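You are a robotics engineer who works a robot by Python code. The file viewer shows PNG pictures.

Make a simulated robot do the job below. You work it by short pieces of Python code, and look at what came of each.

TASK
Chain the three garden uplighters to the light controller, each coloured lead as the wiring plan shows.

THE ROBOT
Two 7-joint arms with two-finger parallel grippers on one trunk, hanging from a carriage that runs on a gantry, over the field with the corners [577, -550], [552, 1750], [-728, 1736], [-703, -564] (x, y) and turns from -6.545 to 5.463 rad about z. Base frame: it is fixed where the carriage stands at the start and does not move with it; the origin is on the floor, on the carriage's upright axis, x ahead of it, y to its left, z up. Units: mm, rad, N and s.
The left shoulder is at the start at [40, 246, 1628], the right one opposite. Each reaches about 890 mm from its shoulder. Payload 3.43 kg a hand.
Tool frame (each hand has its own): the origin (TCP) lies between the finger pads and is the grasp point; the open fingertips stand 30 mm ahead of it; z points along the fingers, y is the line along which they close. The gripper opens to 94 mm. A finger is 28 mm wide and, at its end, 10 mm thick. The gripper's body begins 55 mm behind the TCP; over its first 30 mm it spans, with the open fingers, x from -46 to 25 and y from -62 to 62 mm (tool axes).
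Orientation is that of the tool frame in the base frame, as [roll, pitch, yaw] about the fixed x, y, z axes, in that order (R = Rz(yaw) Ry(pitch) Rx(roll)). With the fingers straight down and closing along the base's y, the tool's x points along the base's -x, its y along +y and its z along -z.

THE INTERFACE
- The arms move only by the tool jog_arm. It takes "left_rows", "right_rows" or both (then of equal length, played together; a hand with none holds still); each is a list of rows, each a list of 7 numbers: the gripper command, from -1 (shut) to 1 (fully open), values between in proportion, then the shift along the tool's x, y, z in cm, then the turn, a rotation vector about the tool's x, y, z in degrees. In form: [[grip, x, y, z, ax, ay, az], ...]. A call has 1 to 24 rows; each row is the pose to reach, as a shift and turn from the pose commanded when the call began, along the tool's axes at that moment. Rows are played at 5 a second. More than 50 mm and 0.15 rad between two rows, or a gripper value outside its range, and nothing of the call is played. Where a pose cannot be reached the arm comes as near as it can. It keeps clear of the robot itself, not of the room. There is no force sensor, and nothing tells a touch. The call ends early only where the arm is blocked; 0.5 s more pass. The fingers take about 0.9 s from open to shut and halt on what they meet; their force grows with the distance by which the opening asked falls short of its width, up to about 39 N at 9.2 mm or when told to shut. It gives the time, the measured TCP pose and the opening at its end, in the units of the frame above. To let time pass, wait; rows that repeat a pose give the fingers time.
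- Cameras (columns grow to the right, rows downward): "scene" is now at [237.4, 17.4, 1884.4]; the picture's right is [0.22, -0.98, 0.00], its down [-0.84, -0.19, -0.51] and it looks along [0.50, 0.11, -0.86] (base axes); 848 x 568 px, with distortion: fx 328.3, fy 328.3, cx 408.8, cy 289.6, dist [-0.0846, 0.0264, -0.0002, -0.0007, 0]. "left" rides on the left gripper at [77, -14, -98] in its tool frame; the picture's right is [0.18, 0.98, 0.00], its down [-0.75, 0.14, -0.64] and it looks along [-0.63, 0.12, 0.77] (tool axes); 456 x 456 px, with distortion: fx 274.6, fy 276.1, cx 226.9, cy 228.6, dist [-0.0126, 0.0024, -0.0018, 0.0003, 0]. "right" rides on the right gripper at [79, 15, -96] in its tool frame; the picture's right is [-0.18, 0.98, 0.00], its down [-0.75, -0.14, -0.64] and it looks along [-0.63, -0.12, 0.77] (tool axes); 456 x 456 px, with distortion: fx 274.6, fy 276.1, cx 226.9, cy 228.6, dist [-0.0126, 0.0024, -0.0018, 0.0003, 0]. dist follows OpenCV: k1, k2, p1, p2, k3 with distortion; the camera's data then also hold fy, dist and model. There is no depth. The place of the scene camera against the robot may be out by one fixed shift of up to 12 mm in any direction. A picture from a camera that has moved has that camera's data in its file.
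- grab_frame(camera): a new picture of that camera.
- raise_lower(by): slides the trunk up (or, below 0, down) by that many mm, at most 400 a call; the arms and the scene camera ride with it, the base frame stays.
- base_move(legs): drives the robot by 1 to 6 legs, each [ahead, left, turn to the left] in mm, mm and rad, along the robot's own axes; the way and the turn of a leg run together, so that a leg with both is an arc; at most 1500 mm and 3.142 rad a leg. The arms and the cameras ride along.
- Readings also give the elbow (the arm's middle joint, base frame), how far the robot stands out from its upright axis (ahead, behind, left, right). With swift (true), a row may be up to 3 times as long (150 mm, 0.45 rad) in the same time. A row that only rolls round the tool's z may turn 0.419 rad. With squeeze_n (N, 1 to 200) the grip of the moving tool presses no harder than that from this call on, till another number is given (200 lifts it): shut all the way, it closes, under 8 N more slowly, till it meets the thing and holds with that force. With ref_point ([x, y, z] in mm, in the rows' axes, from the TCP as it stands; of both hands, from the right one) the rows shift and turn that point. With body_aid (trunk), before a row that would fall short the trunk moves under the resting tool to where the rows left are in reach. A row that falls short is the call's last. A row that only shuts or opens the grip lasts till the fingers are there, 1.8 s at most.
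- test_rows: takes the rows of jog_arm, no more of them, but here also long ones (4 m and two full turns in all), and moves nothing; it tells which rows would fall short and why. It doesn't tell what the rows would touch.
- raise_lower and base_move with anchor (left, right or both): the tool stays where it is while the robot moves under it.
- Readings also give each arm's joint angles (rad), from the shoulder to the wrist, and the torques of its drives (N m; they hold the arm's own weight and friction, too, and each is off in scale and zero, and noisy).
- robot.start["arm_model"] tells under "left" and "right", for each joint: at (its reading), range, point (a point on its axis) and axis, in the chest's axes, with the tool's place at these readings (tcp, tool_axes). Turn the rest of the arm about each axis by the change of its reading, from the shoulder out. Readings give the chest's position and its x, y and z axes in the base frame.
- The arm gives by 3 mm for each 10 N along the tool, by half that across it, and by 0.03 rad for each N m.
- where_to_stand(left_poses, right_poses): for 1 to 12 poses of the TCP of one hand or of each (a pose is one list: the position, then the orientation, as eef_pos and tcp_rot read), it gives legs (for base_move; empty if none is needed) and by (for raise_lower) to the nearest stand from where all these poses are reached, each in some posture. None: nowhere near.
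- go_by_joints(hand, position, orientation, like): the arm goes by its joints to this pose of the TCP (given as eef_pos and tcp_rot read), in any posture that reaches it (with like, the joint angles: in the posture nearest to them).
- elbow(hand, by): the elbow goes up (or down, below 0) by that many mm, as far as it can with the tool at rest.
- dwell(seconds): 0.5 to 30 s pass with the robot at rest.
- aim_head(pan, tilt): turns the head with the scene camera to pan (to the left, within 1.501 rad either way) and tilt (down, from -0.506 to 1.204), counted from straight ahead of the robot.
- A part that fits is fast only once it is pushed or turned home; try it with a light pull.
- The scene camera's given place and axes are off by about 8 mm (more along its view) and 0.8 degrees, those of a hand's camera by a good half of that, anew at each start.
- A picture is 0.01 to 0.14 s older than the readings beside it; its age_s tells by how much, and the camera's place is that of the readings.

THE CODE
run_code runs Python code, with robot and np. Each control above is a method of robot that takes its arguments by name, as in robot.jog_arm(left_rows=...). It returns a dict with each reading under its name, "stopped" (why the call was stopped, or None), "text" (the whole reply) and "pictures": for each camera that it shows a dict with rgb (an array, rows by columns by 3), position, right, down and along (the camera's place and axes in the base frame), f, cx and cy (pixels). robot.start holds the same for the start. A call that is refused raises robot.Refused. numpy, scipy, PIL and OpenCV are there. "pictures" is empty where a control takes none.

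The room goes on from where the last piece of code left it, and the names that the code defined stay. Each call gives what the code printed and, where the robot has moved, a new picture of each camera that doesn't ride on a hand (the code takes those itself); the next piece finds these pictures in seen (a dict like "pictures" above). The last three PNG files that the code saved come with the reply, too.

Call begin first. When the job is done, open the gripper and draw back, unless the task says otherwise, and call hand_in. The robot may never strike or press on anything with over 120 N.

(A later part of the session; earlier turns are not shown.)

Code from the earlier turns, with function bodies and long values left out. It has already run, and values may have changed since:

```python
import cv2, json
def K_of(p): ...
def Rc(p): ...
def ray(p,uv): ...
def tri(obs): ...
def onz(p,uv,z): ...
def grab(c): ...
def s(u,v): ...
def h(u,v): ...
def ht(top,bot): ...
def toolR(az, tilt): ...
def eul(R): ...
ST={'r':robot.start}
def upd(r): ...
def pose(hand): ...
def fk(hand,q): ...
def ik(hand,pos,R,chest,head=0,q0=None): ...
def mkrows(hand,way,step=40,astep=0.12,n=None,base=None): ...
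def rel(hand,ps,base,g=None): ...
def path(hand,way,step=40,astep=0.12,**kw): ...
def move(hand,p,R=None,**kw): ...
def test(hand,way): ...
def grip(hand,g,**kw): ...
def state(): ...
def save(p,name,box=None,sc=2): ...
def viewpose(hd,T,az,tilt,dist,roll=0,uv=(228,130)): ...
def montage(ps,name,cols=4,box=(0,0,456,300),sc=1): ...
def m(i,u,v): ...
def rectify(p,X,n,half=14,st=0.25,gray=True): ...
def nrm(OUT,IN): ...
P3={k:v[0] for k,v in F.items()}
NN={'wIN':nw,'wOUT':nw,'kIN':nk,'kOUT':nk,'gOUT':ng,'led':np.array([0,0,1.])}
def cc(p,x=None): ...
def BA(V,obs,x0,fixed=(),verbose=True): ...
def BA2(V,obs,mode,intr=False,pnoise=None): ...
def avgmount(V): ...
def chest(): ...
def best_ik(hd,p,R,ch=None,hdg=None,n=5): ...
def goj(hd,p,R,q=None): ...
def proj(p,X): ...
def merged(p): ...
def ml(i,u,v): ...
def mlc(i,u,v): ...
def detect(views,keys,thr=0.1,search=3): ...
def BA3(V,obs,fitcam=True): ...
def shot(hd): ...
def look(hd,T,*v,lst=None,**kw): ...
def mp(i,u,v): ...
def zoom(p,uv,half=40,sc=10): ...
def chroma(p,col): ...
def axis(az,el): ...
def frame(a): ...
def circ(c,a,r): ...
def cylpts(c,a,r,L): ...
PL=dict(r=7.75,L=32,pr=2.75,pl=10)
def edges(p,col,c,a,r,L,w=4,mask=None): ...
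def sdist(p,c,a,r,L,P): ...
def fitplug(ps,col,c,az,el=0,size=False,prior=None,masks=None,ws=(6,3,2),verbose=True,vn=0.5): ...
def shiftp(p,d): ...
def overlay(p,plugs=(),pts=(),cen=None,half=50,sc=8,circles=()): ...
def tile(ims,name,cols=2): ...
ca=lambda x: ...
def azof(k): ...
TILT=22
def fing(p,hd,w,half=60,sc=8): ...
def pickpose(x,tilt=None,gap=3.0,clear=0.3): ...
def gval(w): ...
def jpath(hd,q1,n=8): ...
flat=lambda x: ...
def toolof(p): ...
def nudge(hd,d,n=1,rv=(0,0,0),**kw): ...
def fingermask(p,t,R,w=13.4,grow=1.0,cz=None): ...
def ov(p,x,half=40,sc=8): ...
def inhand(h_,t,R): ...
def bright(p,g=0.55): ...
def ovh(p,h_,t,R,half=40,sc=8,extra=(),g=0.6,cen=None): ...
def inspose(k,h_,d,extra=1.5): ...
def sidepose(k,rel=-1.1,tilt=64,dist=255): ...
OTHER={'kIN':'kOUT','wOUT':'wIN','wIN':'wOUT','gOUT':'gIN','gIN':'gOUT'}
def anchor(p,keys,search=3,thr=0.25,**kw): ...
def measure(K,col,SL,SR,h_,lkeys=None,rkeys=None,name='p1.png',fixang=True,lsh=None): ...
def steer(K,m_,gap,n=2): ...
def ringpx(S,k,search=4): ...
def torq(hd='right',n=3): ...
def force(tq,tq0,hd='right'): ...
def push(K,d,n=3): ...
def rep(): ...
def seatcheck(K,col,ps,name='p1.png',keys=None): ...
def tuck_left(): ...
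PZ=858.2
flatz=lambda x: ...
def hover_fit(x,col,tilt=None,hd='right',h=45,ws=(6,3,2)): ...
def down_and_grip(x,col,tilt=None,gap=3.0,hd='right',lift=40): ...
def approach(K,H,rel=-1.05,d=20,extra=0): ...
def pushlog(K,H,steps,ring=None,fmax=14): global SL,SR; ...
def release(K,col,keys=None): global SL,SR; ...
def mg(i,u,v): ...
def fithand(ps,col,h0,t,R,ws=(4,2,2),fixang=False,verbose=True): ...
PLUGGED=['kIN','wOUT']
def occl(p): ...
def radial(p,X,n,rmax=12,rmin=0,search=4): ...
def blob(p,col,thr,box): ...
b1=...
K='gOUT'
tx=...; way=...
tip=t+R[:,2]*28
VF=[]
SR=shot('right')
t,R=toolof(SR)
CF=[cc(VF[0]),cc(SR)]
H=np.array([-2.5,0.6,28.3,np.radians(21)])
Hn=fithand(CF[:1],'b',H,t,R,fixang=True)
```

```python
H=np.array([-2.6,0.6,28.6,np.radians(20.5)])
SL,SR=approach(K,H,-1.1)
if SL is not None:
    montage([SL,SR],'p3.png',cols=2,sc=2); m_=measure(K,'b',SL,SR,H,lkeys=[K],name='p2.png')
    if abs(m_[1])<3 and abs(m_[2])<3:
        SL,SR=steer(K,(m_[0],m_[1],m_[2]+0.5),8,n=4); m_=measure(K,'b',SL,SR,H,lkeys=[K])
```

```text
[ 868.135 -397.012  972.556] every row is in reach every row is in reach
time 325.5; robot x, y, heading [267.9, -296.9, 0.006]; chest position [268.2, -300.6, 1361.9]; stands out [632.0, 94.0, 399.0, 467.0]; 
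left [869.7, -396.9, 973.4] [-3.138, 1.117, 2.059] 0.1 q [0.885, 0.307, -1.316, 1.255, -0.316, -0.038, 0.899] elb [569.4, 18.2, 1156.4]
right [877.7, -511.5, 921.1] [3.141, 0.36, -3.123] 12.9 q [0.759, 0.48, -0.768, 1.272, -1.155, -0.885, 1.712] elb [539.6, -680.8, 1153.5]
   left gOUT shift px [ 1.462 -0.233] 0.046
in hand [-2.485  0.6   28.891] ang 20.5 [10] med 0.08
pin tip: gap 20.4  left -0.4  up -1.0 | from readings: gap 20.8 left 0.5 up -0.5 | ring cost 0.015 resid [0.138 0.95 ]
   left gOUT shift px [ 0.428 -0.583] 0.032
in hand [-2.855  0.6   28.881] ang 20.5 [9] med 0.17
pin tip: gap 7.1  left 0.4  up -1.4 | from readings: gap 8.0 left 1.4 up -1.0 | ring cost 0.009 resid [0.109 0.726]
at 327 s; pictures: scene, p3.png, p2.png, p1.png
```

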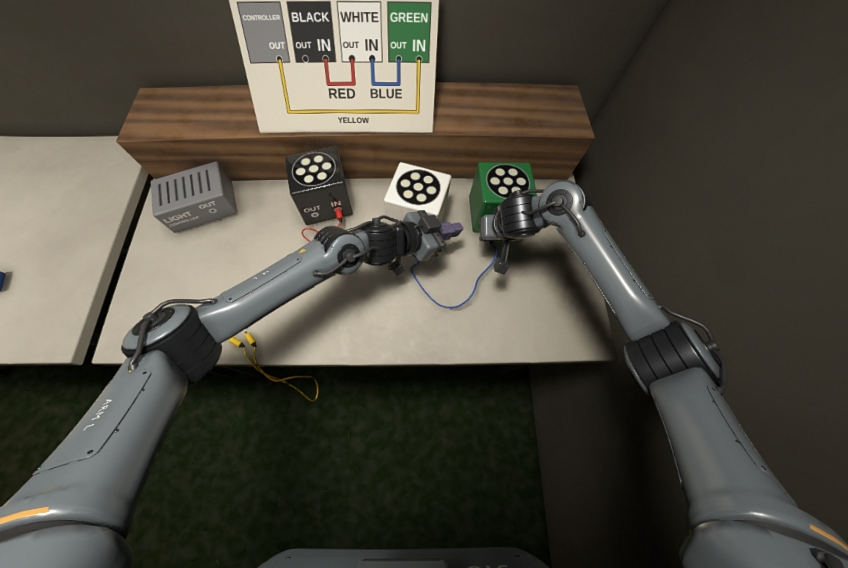

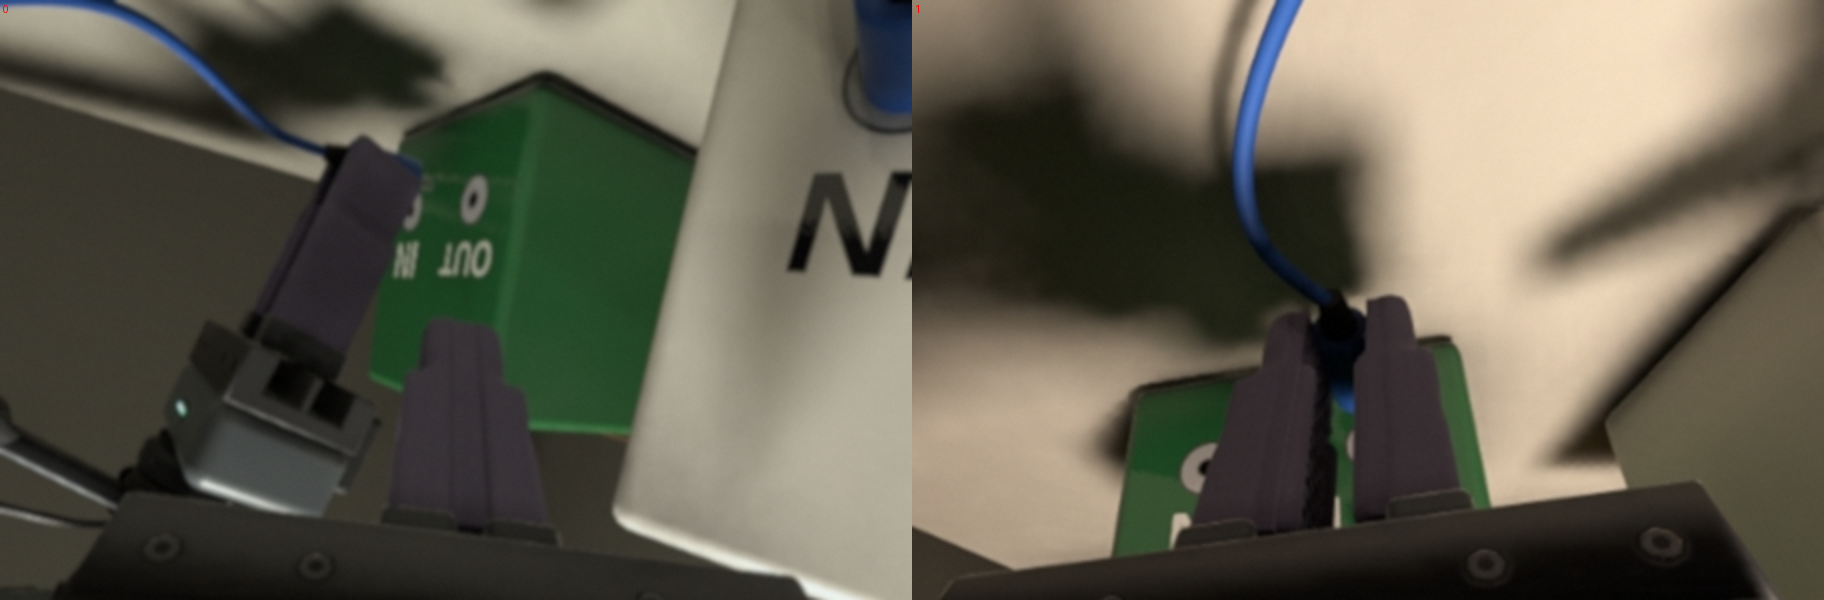

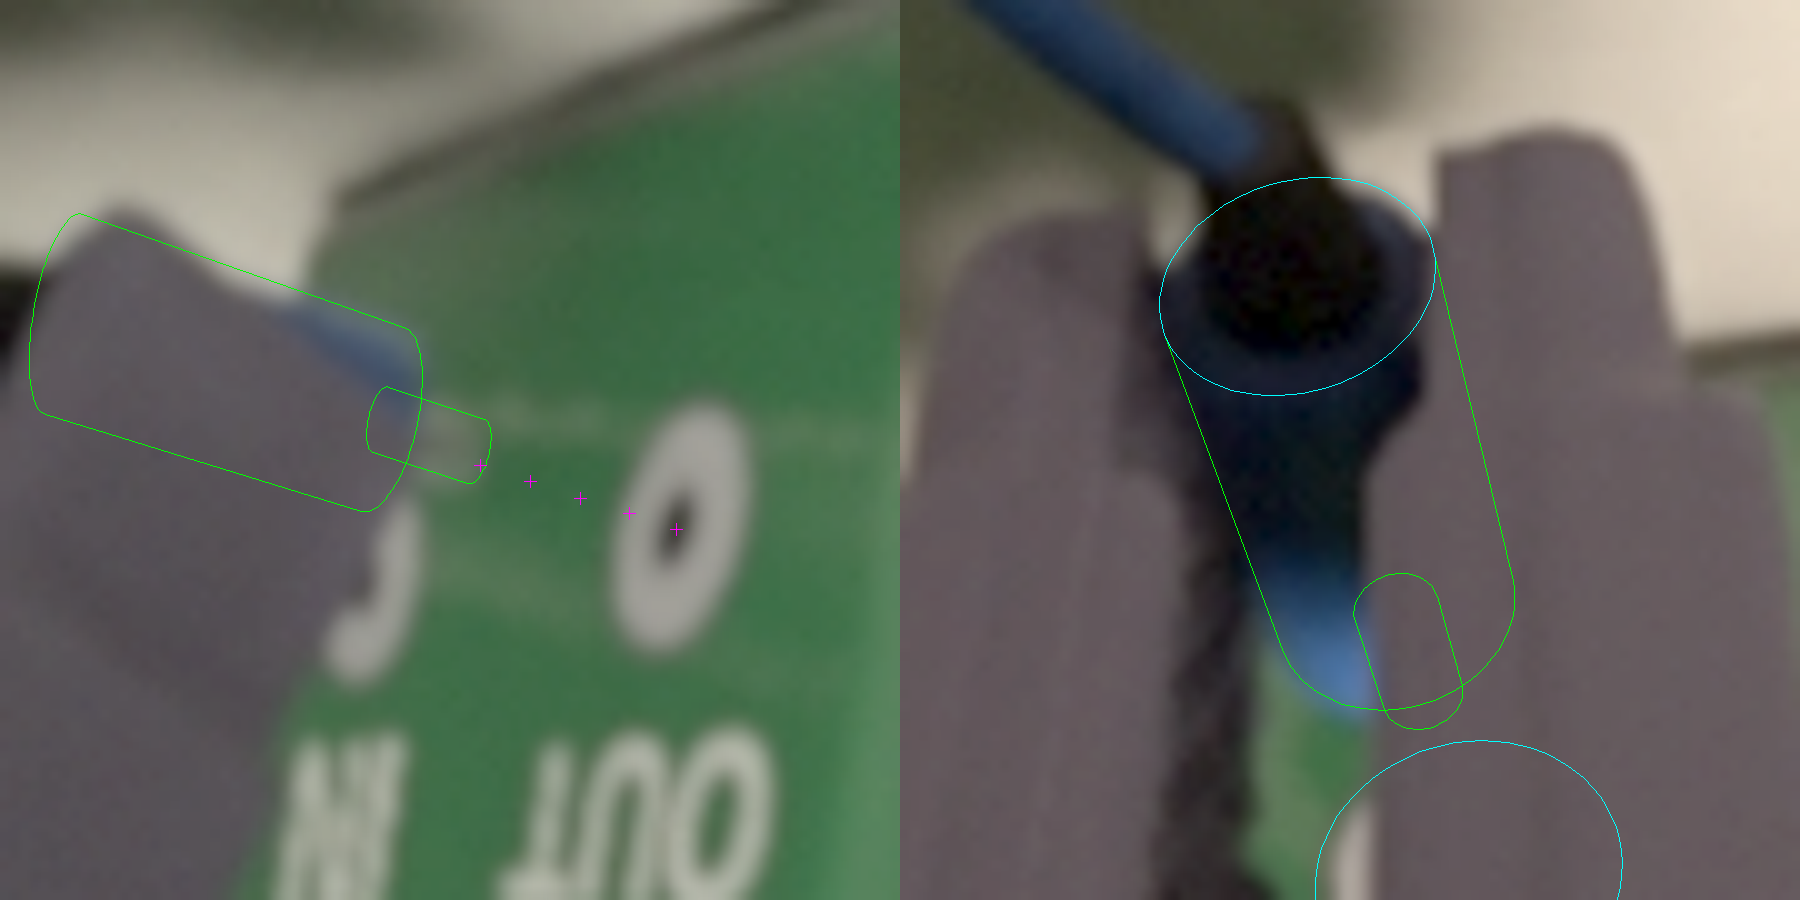

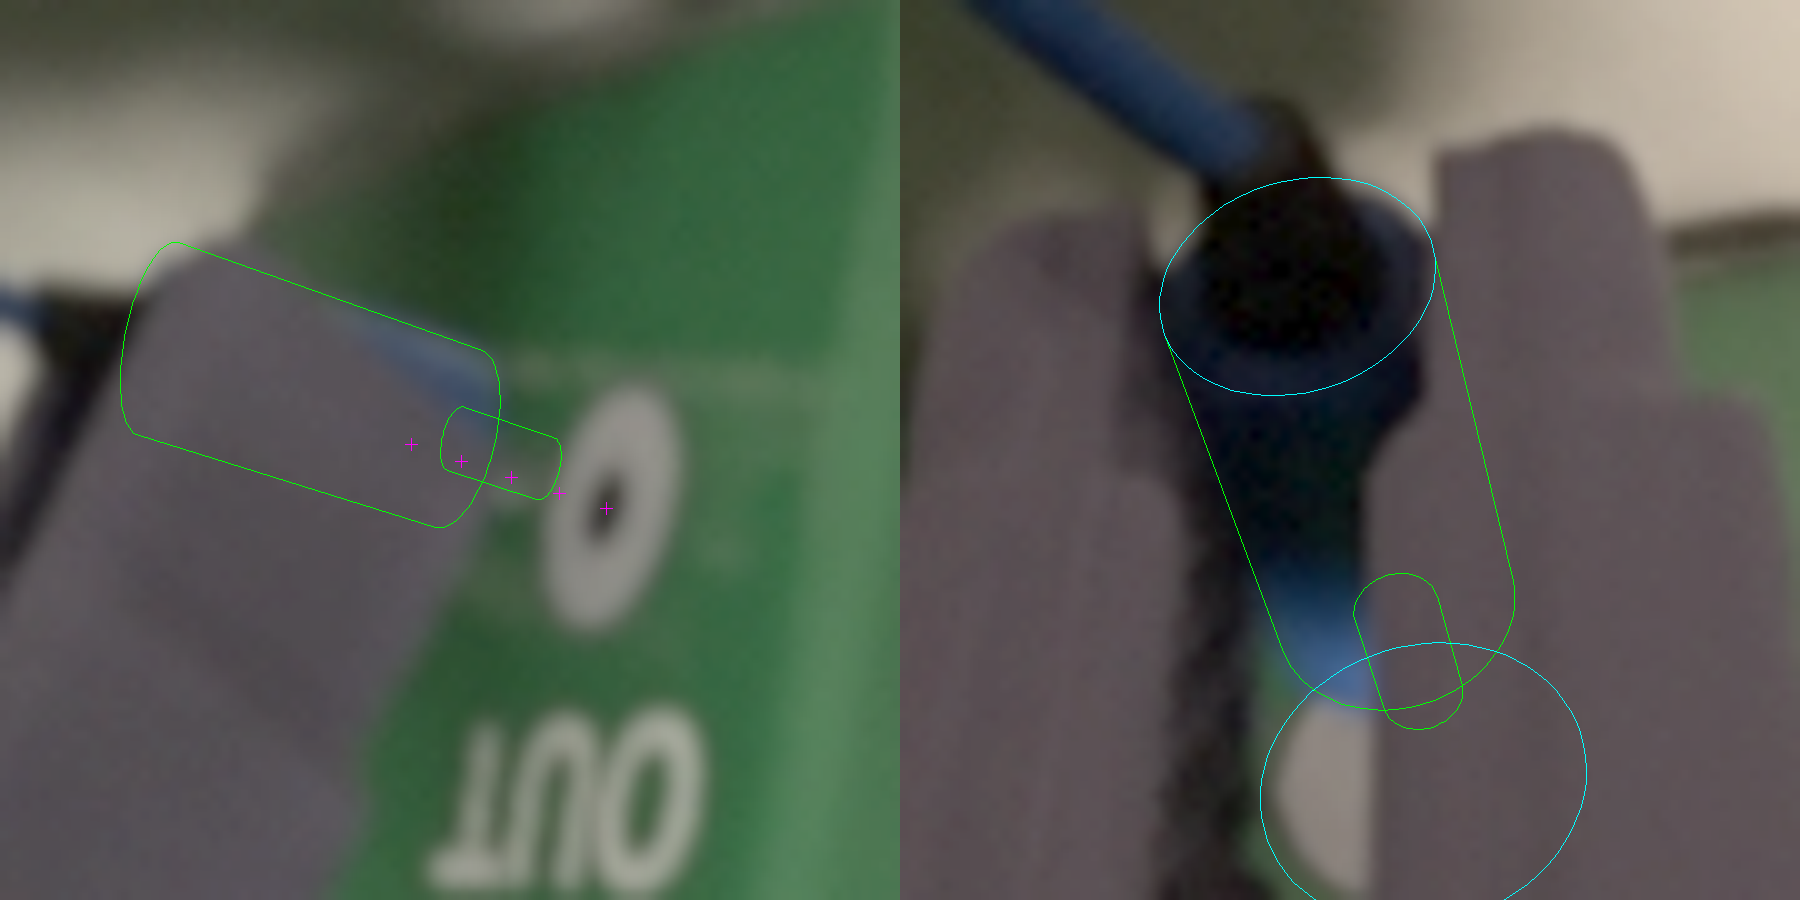

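```python
SL,SR=steer(K,(7.4,0.4,-1.1),2,n=2); m_=measure(K,'b',SL,SR,H,lsh=ST['lsh'],name='p2.png'); tq0=torq()
if abs(m_[1])<0.9 and -1.1<m_[2]<0.6: pushlog(K,H,[5,4,3,3])
```

```text
in hand [-1.366  0.6   28.445] ang 20.5 [7] med 0.16
pin tip: gap 1.5  left -0.9  up 0.3 | from readings: gap 1.0 left 0.3 up 0.8 | ring cost 0.017 resid [0.104 0.677]
step  5.0  F along  -0.3 left -0.2 up  3.9 | gap  -2.0 left -0.3 up -0.9 | w 12.9 [133.018 217.312]
step  4.0  F along   2.6 left -0.0 up  3.6 | gap  -3.9 left  0.1 up -0.8 | w 12.9 [131.069 215.081]
step  3.0  F along   5.4 left  1.6 up  2.3 | gap  -5.8 left  0.4 up -0.7 | w 12.9 [130.03  213.842]
step  3.0  F along   4.5 left  0.1 up  2.7 | gap  -8.3 left -0.3 up -0.1 | w 12.9 [127.814 211.378]
at 336 s; pictures: scene, p2.png, p1.png
```

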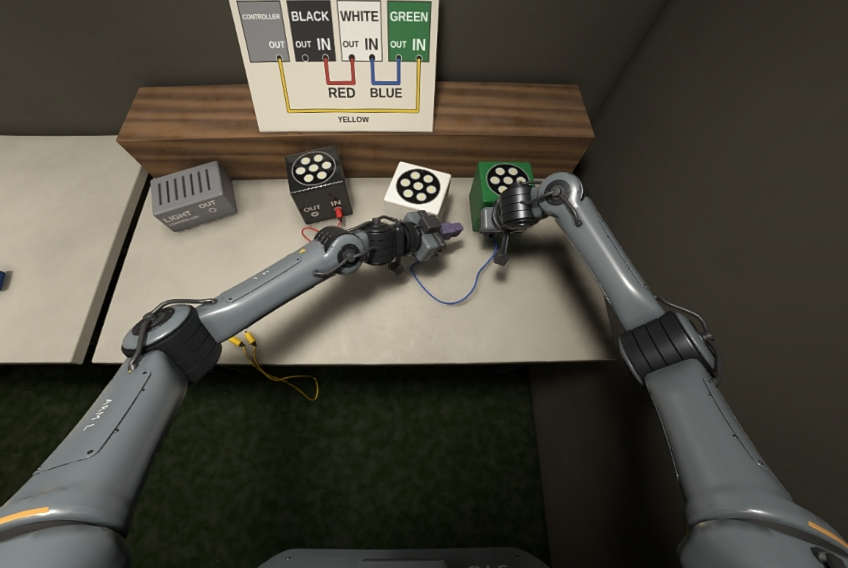

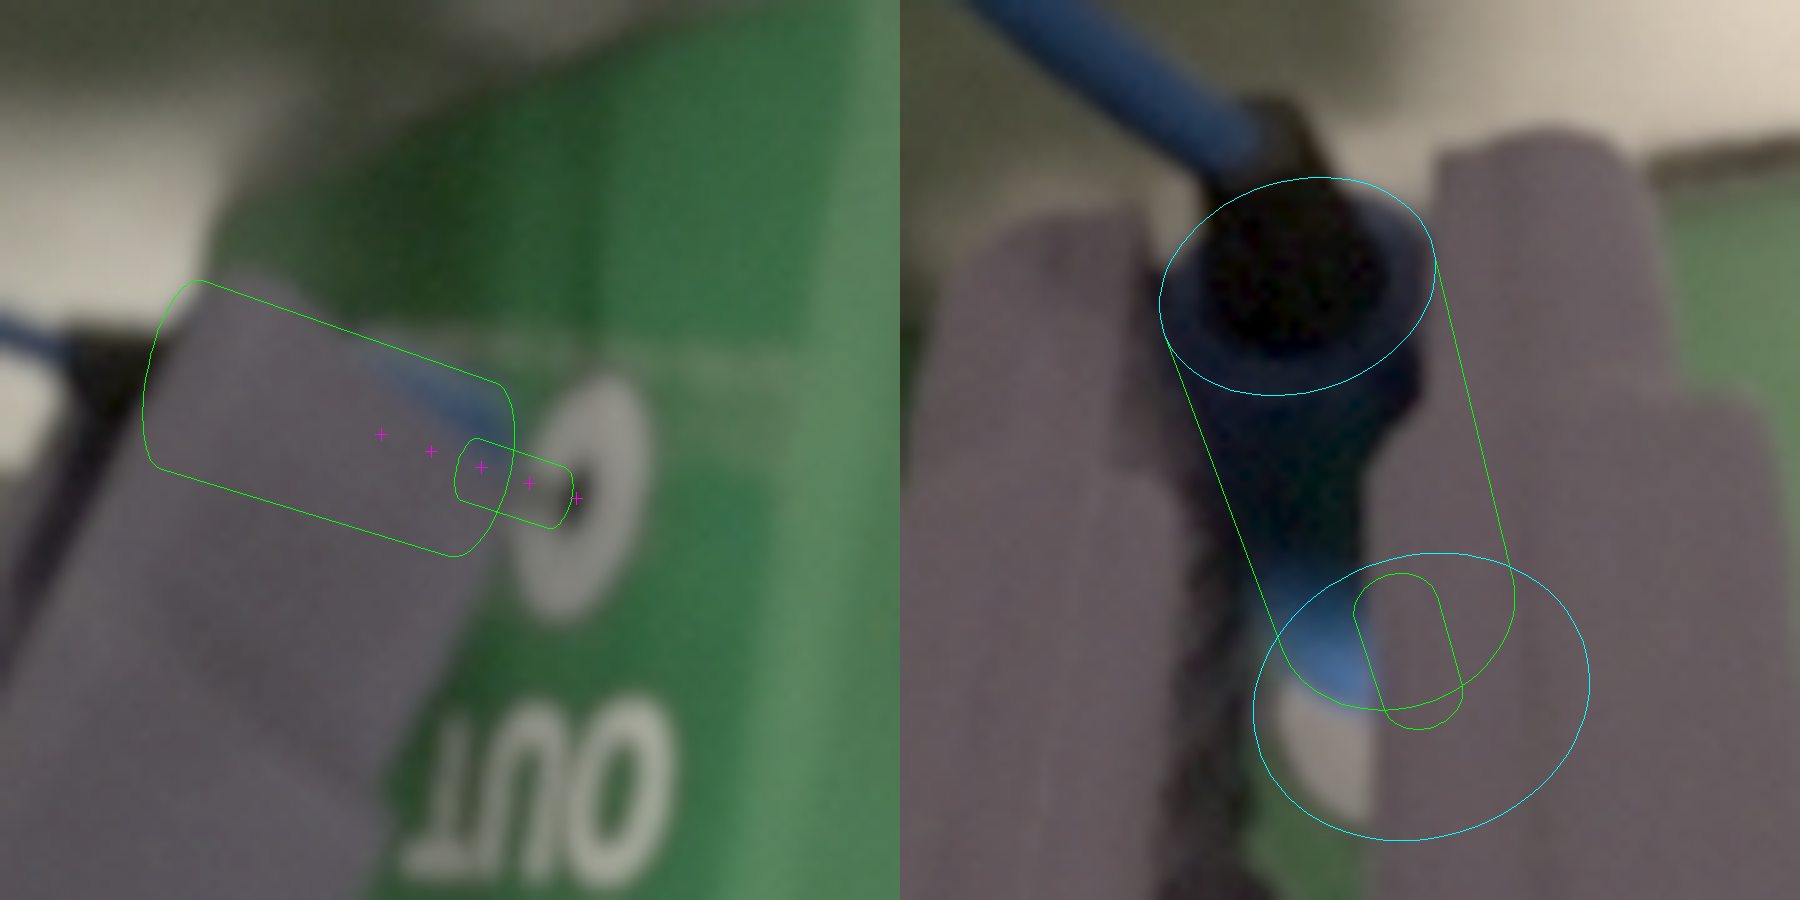

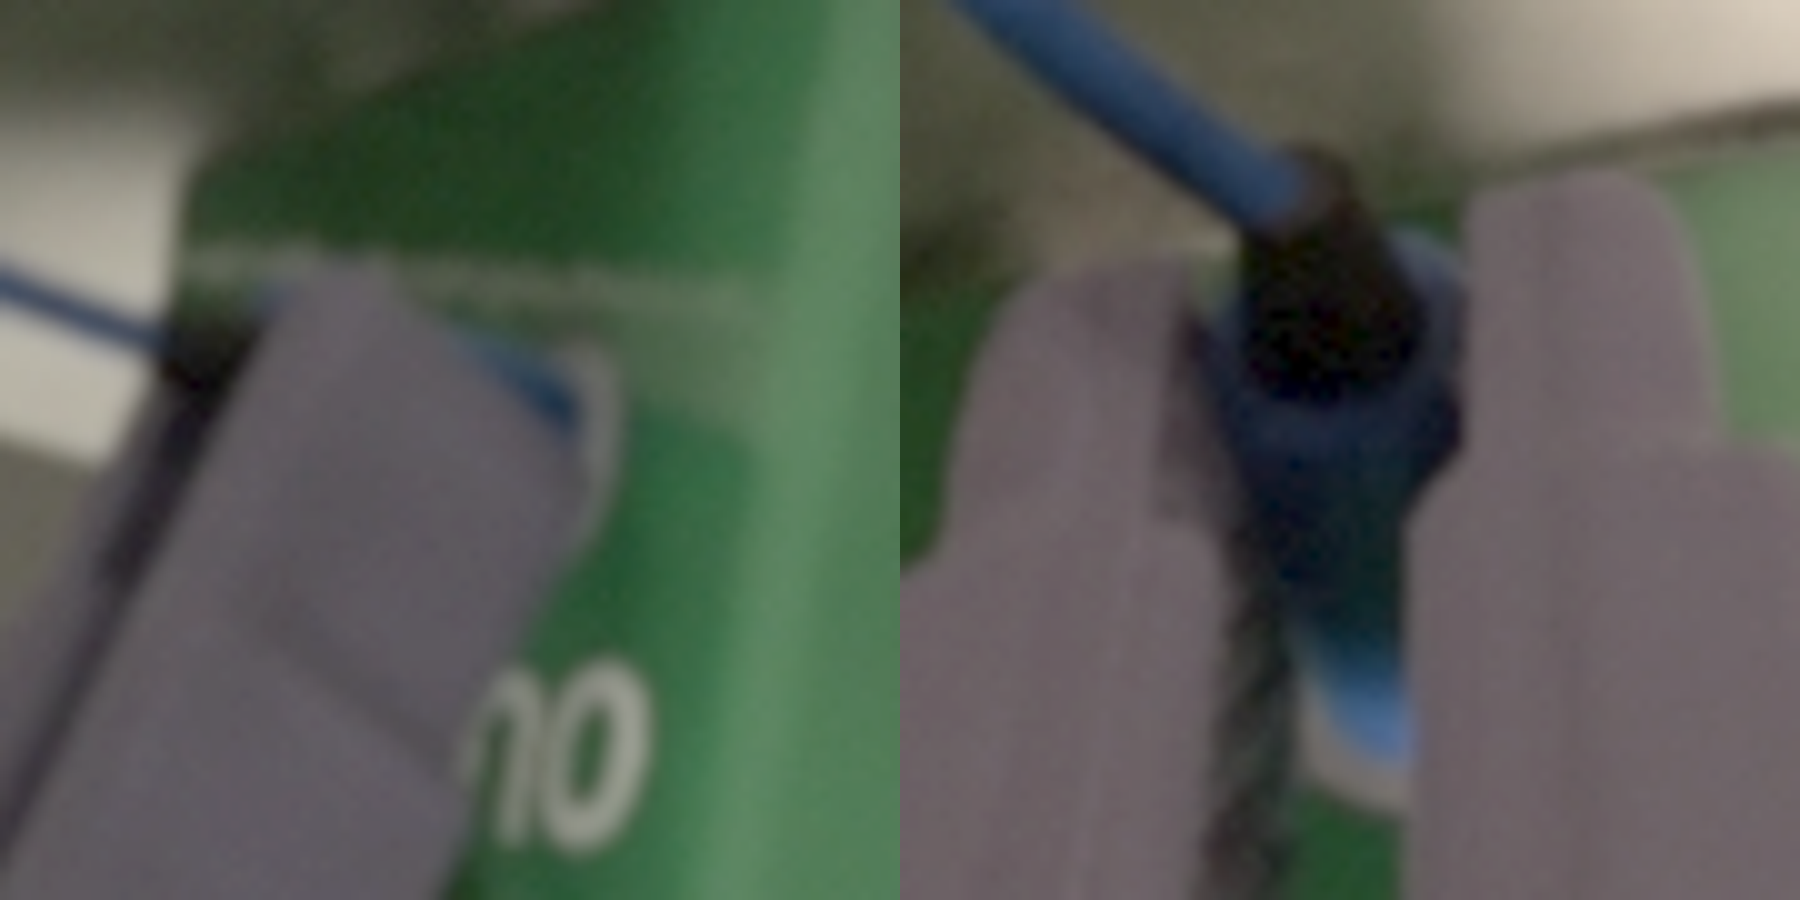

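```python
pushlog(K,H,[1.5,1.5],fmax=11)
```

```text
step  1.5  F along   4.7 left  0.0 up  2.1 | gap  -8.6 left -1.2 up -0.9 | w 12.9 [126.614 210.055]
step  1.5  F along   6.4 left  0.2 up  1.2 | gap  -8.7 left -1.2 up -0.9 | w 12.9 [126.564 210.024]
at 339 s; pictures: scene, p1.png
```

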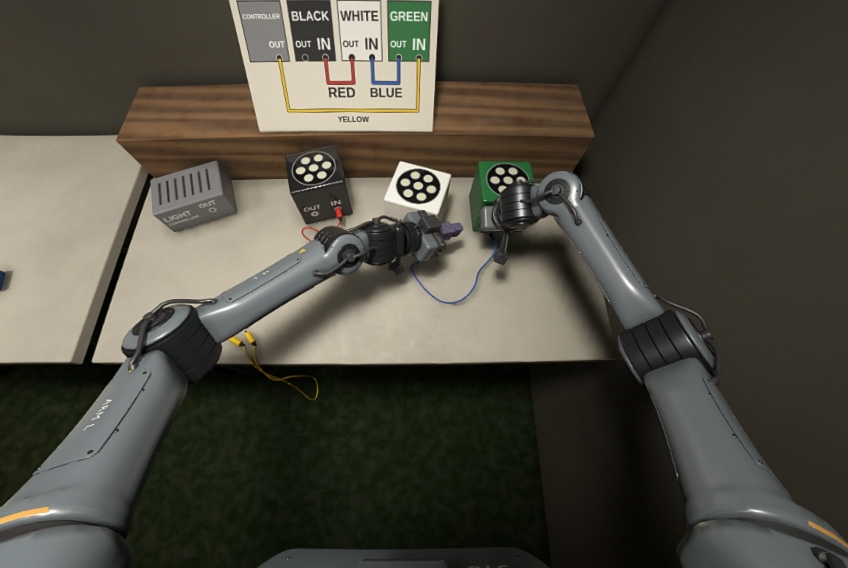

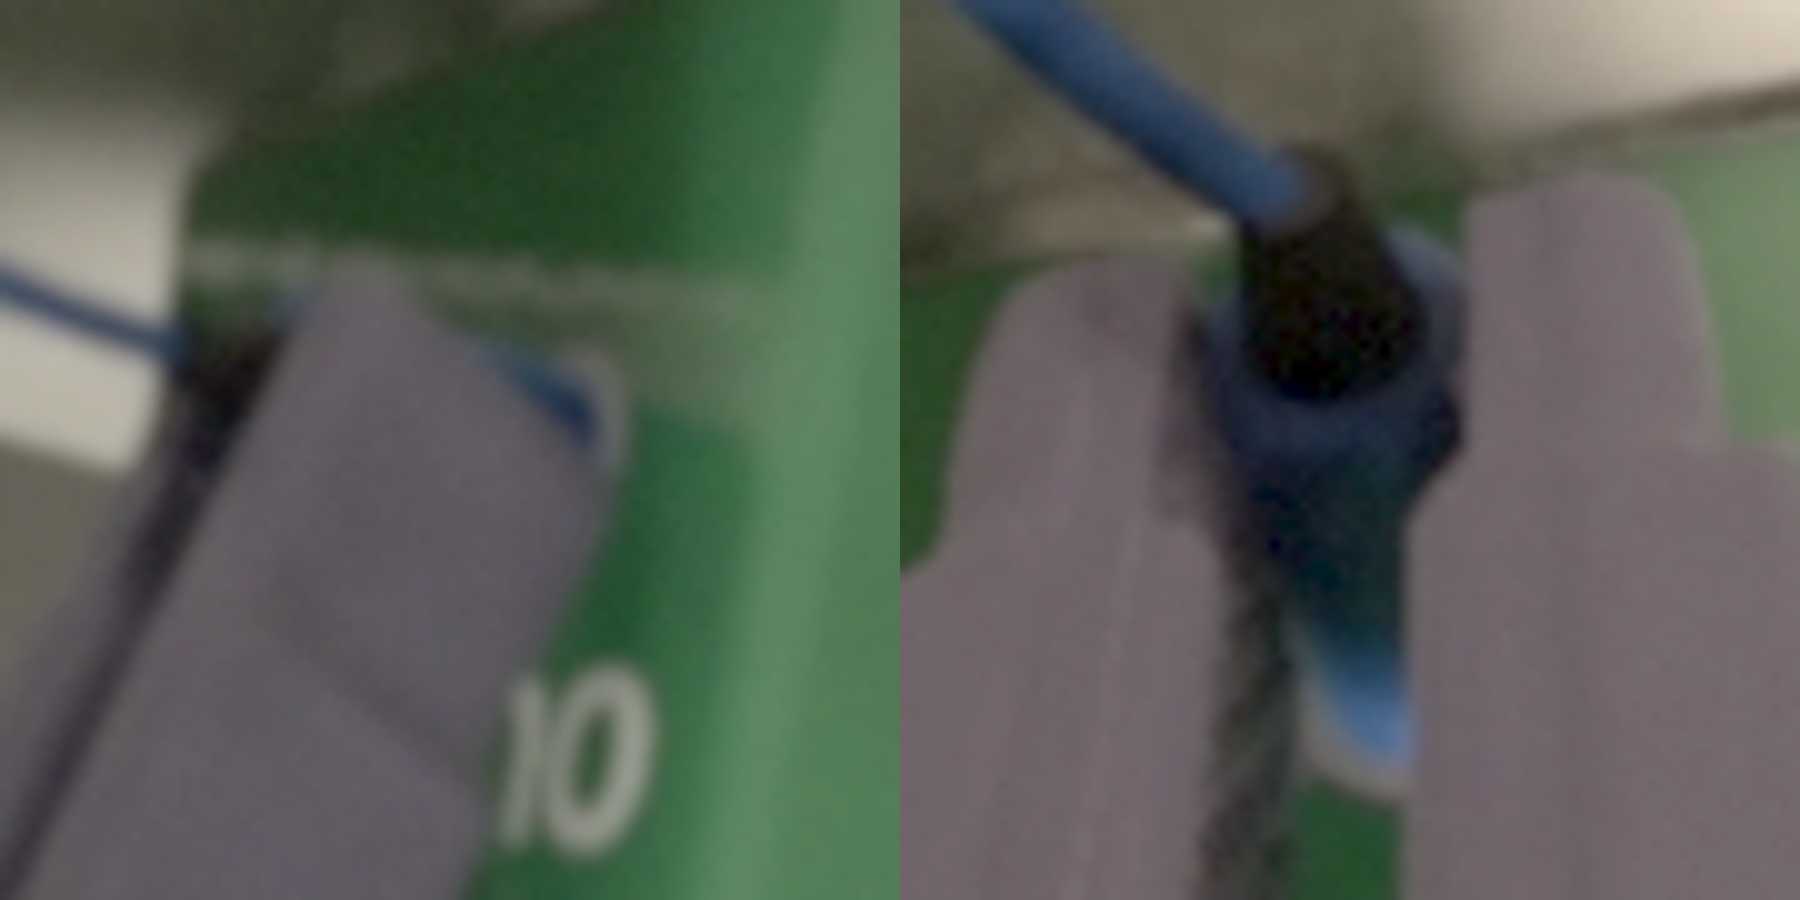

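```python
pushlog(K,H,[1.5,-5,-3.5,2.5])
def release(K,col,keys=None):
    global SL,SR
    print('open',grip('right',gval(32)))
    nudge('right',NN[K]*10+[0,0,25],n=3); nudge('right',NN[K]*35+[0,0,35],n=3); upd(robot.dwell(seconds=0.5))
    SL=shot('left');SR=shot('right'); qs=[shiftp(cc(SL),ST['lsh']),anchor(SR,[K],search=2,thr=0.3)]
    x=fitplug(qs,col,P3[K]+NN[K]*PL['L']/2,azof(K),0,ws=(3,2),vn=0.2); print('front face gap',round((x[:3]-P3[K])@NN[K]-PL['L']/2,2))
    tile([overlay(bright(q,.7),[(P3[K]+NN[K]*PL['L']/2,-NN[K])],half=40,sc=10,circles=[(P3[K],NN[K],10.5)]) for q in qs],'p1.png')
PLUGGED.append(K); release(K,'b')
```

```text
step  1.5  F along   9.5 left -0.1 up  0.7 | gap  -9.2 left -0.7 up -1.0 | w 12.9 [126.514 210.013]
step -5.0  F along   1.8 left  0.5 up  2.9 | gap  -9.1 left  0.2 up -0.9 | w 12.9 [126.579 210.189]
step -3.5  F along  -2.7 left  1.8 up  4.9 | gap  -9.2 left -0.6 up -0.5 | w 12.9 [126.704 210.274]
step  2.5  F along   0.0 left  0.5 up  3.9 | gap  -9.6 left -0.4 up -0.3 | w 12.9 [126.623 210.206]
open 31.9
   right gOUT shift px [-0.678  0.902] 0.024
plug c [ 918.918 -510.269  896.765] az 0.024 el -0.004 r 7.08 L 27.60 n [48, 49] med 0.48 shifts [ 0.02   0.022 -0.018 -0.017]
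front face gap 1.11
at 349 s; pictures: scene, p1.png
```

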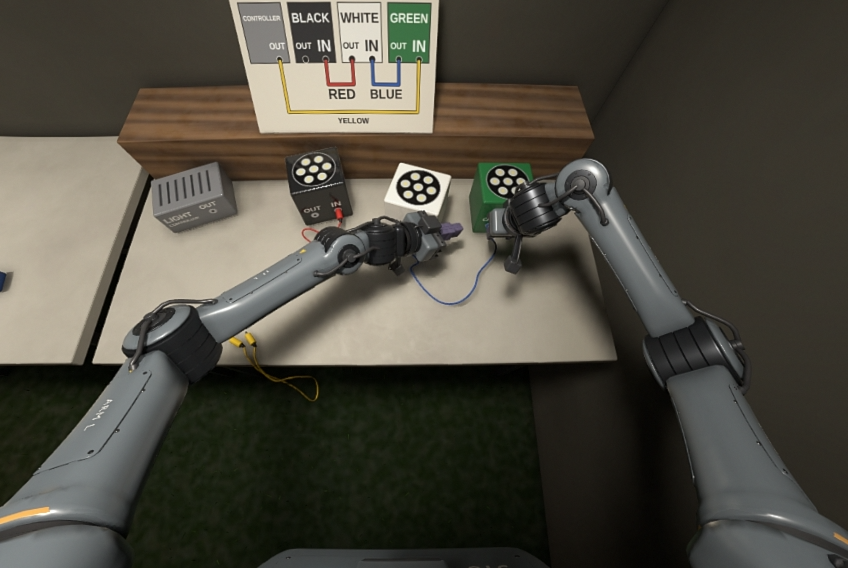

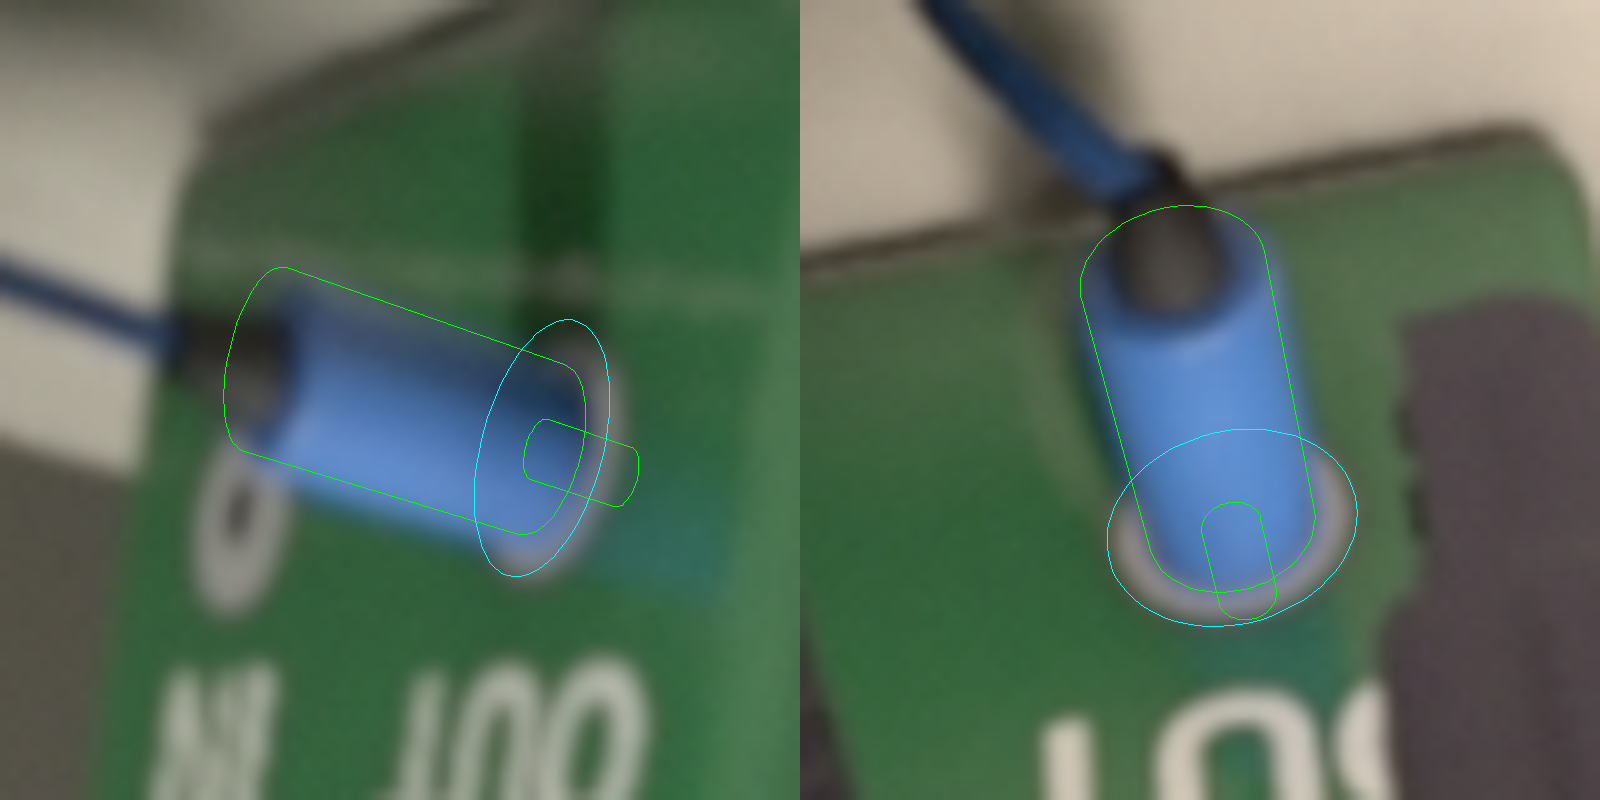

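```python
tuck_left()
move('right',[780,-500,1040],toolR(0.3,28))
r=upd(robot.base_move(legs=[[0,620,0]])); state()
VC=[]; TC=P3['cOUT']+np.cross([0,0,1],-NN['cOUT'])*25
for v in [(0.8,28,270,0),(0.35,30,250,0),(0.35,42,230,0),(-0.1,36,260,0)]:
    look('right',TC,*v,lst=VC,uv=(228,100))
montage(VC,'p1.png',cols=2,sc=2)
```

```text
time 357.2; robot x, y, heading [265.6, 310.4, 0.007]; chest position [266.3, 312.5, 1362.0]; stands out [542.0, 94.0, 646.0, 560.0]; 
left [662.7, 712.6, 1102.7] [-3.137, 0.839, 2.558] 0.1 q [0.73, 1.885, -1.236, 2.243, -0.234, 0.096, 1.353] elb [260.6, 890.9, 1425.7]
right [777.1, 115.6, 1042.2] [3.141, 0.485, -2.842] 31.9 q [0.911, 0.831, -0.981, 1.965, -1.36, -0.661, 2.101] elb [515.1, -162.1, 1226.2]
(0.8, 28, 270, 0) [ 924.018  177.01  1045.701] [1.178, 0.506, -1.112, 1.21, -1.18, -0.291, 1.244] [598.1, -69.1, 1256.8]
(0.35, 30, 250, 0) [ 914.77   203.871 1029.032] [1.093, 0.45, -1.093, 1.347, -1.145, -0.648, 1.738] [596.1, -53.8, 1229.7]
(0.35, 42, 230, 0) [ 905.922  199.693 1002.82 ] [0.956, 0.607, -1.183, 1.56, -0.695, -0.691, 1.566] [555.7, -102.0, 1200.3]
(-0.1, 36, 260, 0) [ 888.294  232.455 1028.428] [0.934, 0.307, -0.941, 1.443, -1.243, -1.161, 2.183] [584.8, -10.9, 1182.3]
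at 364 s; pictures: scene, p1.png
```

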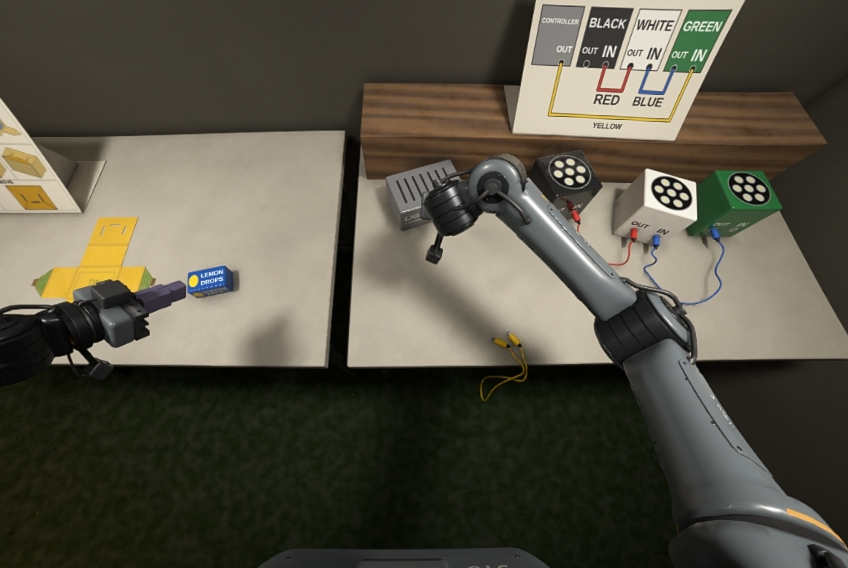

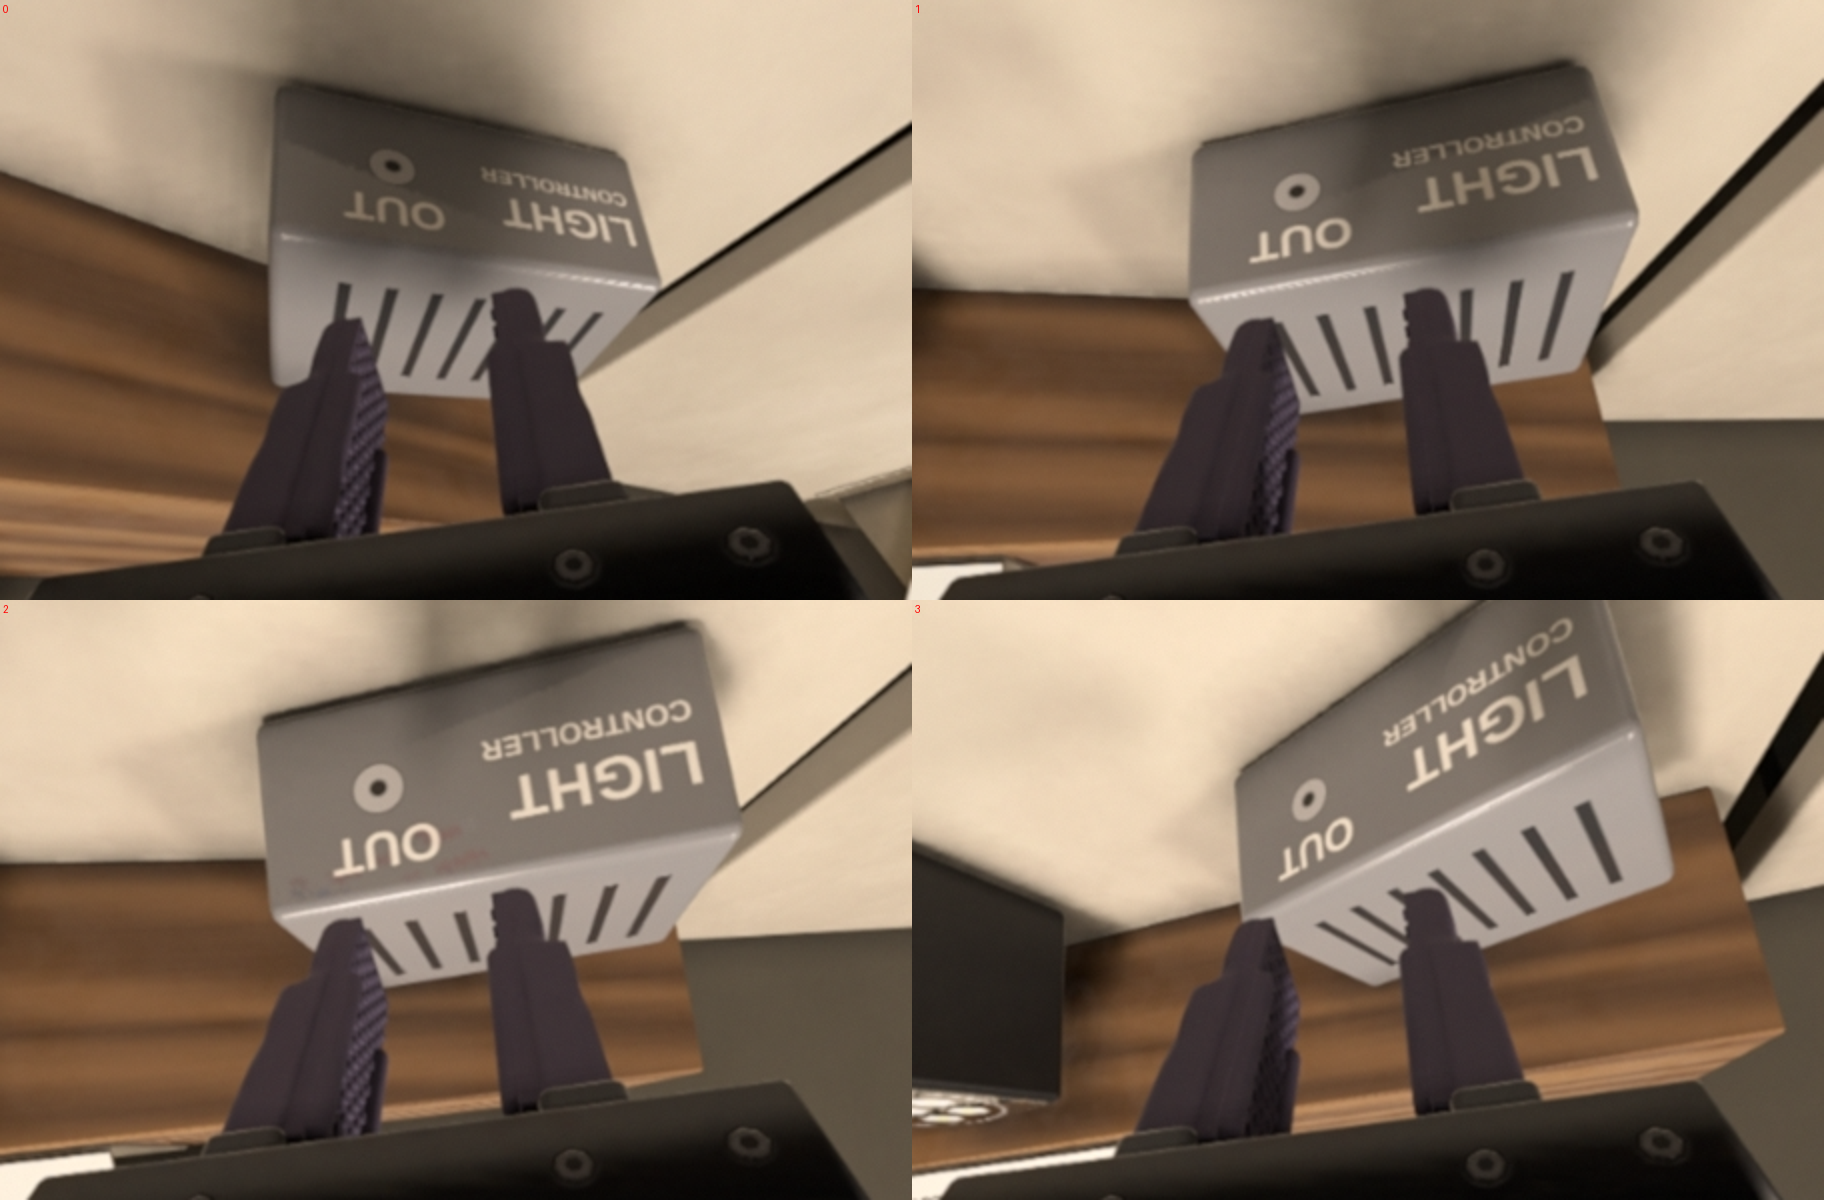

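```python
ob=detect(list(enumerate(VC)),['cOUT'],thr=0.2); print([(o[0],round(o[3],3)) for o in ob])
X,rs=tri([(cc(VC[o[0]]),o[2]) for o in ob]); print(X,rs,P3['cOUT']); P3['cOUT']=(X+P3['cOUT'])/2
QC=[shiftp(cc(VC[o[0]]),o[2]-proj(cc(VC[o[0]]),P3['cOUT'])) for o in ob]
from scipy.ndimage import gaussian_filter
def hp(I): return gaussian_filter(I,1)-gaussian_filter(I,10)
def facecost(az):
    n=-axis(az,0); u=np.cross([0,0,1],-n); Is=[hp(rectify(q,P3['cOUT']+u*80,n,half=30,st=0.5)[0])[20:100] for q in QC]; Is=[I/np.linalg.norm(I) for I in Is]
    return np.mean([np.sum(Is[i]*Is[j]) for i in range(len(Is)) for j in range(i)])
azs=np.arange(0.30,0.40,0.004); cs=[facecost(a) for a in azs]; az=azs[np.argmax(cs)]; print(az,max(cs))
NN['cOUT']=-axis(az,0); u=np.cross([0,0,1],-NN['cOUT']); P3['cTXT']=P3['cOUT']+u*58+[0,0,2]; NN['cTXT']=NN['cOUT']; OTHER['cOUT']='cTXT'
TMPL=hp(rectify(QC[2],P3['cTXT'],NN['cTXT'],half=25,st=0.25)[0])[40:-40,40:-40].astype('float32')
_radial=radial
def radial(p,X,n,rmax=12,rmin=0,search=4):
    if np.linalg.norm(np.array(X)-P3['cTXT'])>1e-6: return _radial(p,X,n,rmax,rmin,search)
    I,A,B,a,b=rectify(p,X,n,half=25,st=0.25); I=hp(I)[20:-20,20:-20].astype('float32')
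    M=cv2.matchTemplate(I,TMPL,cv2.TM_CCOEFF_NORMED); j,i=np.unravel_index(np.argmax(M),M.shape)
    s_=np.array([(i-20)*.25,-(j-20)*.25]); return proj(p,np.array(X)+s_[0]*a+s_[1]*b),1-M.max(),s_
for q in QC: print(radial(q,P3['cTXT'],NN['cTXT'])[1:])
y1=np.array([638,97,PZ,0.9,0,7,27.6]); y2=np.array([645,62,PZ,0.5,0,7,27.6])
r=upd(robot.base_move(legs=[[-60,-130,0]]))
t,R=pickpose(y1,clear=0); way=[(t+[0,0,130],R)]; tx=test('right',way+[(t,R)]); print(tx)
if tx.startswith('every'):
    path('right',way); upd(robot.dwell(seconds=0.5)); S=shot('right'); state(); save(S,'p1.png',box=(0,0,456,300))
    Sx=grab('scene'); save(Sx,'p2.png',box=(330,250,570,440),sc=5)
```

```text
[(0, np.float64(0.025)), (1, np.float64(0.006)), (2, np.float64(0.002)), (3, np.float64(0.009))]
[978.866 205.476 894.873] [0.3, 0.7, 0.5, 0.2] [977.5 204.9 895.6]
0.34400000000000003 0.9621963154032952
(np.float32(0.0540092), array([0.25, 0.  ]))
(np.float32(0.02042979), array([0.25, 0.  ]))
(np.float32(5.9604645e-08), array([0., 0.]))
(np.float32(0.015862226), array([0., 0.]))
every row is in reach
time 368.5; robot x, y, heading [207.3, 183.5, 0.005]; chest position [206.8, 181.2, 1361.6]; stands out [460.0, 94.0, 647.0, 524.0]; 
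left [603.6, 580.9, 1102.3] [-3.14, 0.838, 2.555] 0.1 q [0.73, 1.887, -1.234, 2.243, -0.234, 0.096, 1.353] elb [203.2, 758.4, 1428.8]
right [627.7, 85.7, 1013.8] [-3.14, 0.383, -2.241] 31.9 q [1.08, 0.737, -1.316, 2.077, -1.279, -0.482, 1.826] elb [488.5, -265.1, 1243.9]
at 368 s; pictures: scene, p1.png, p2.png
```

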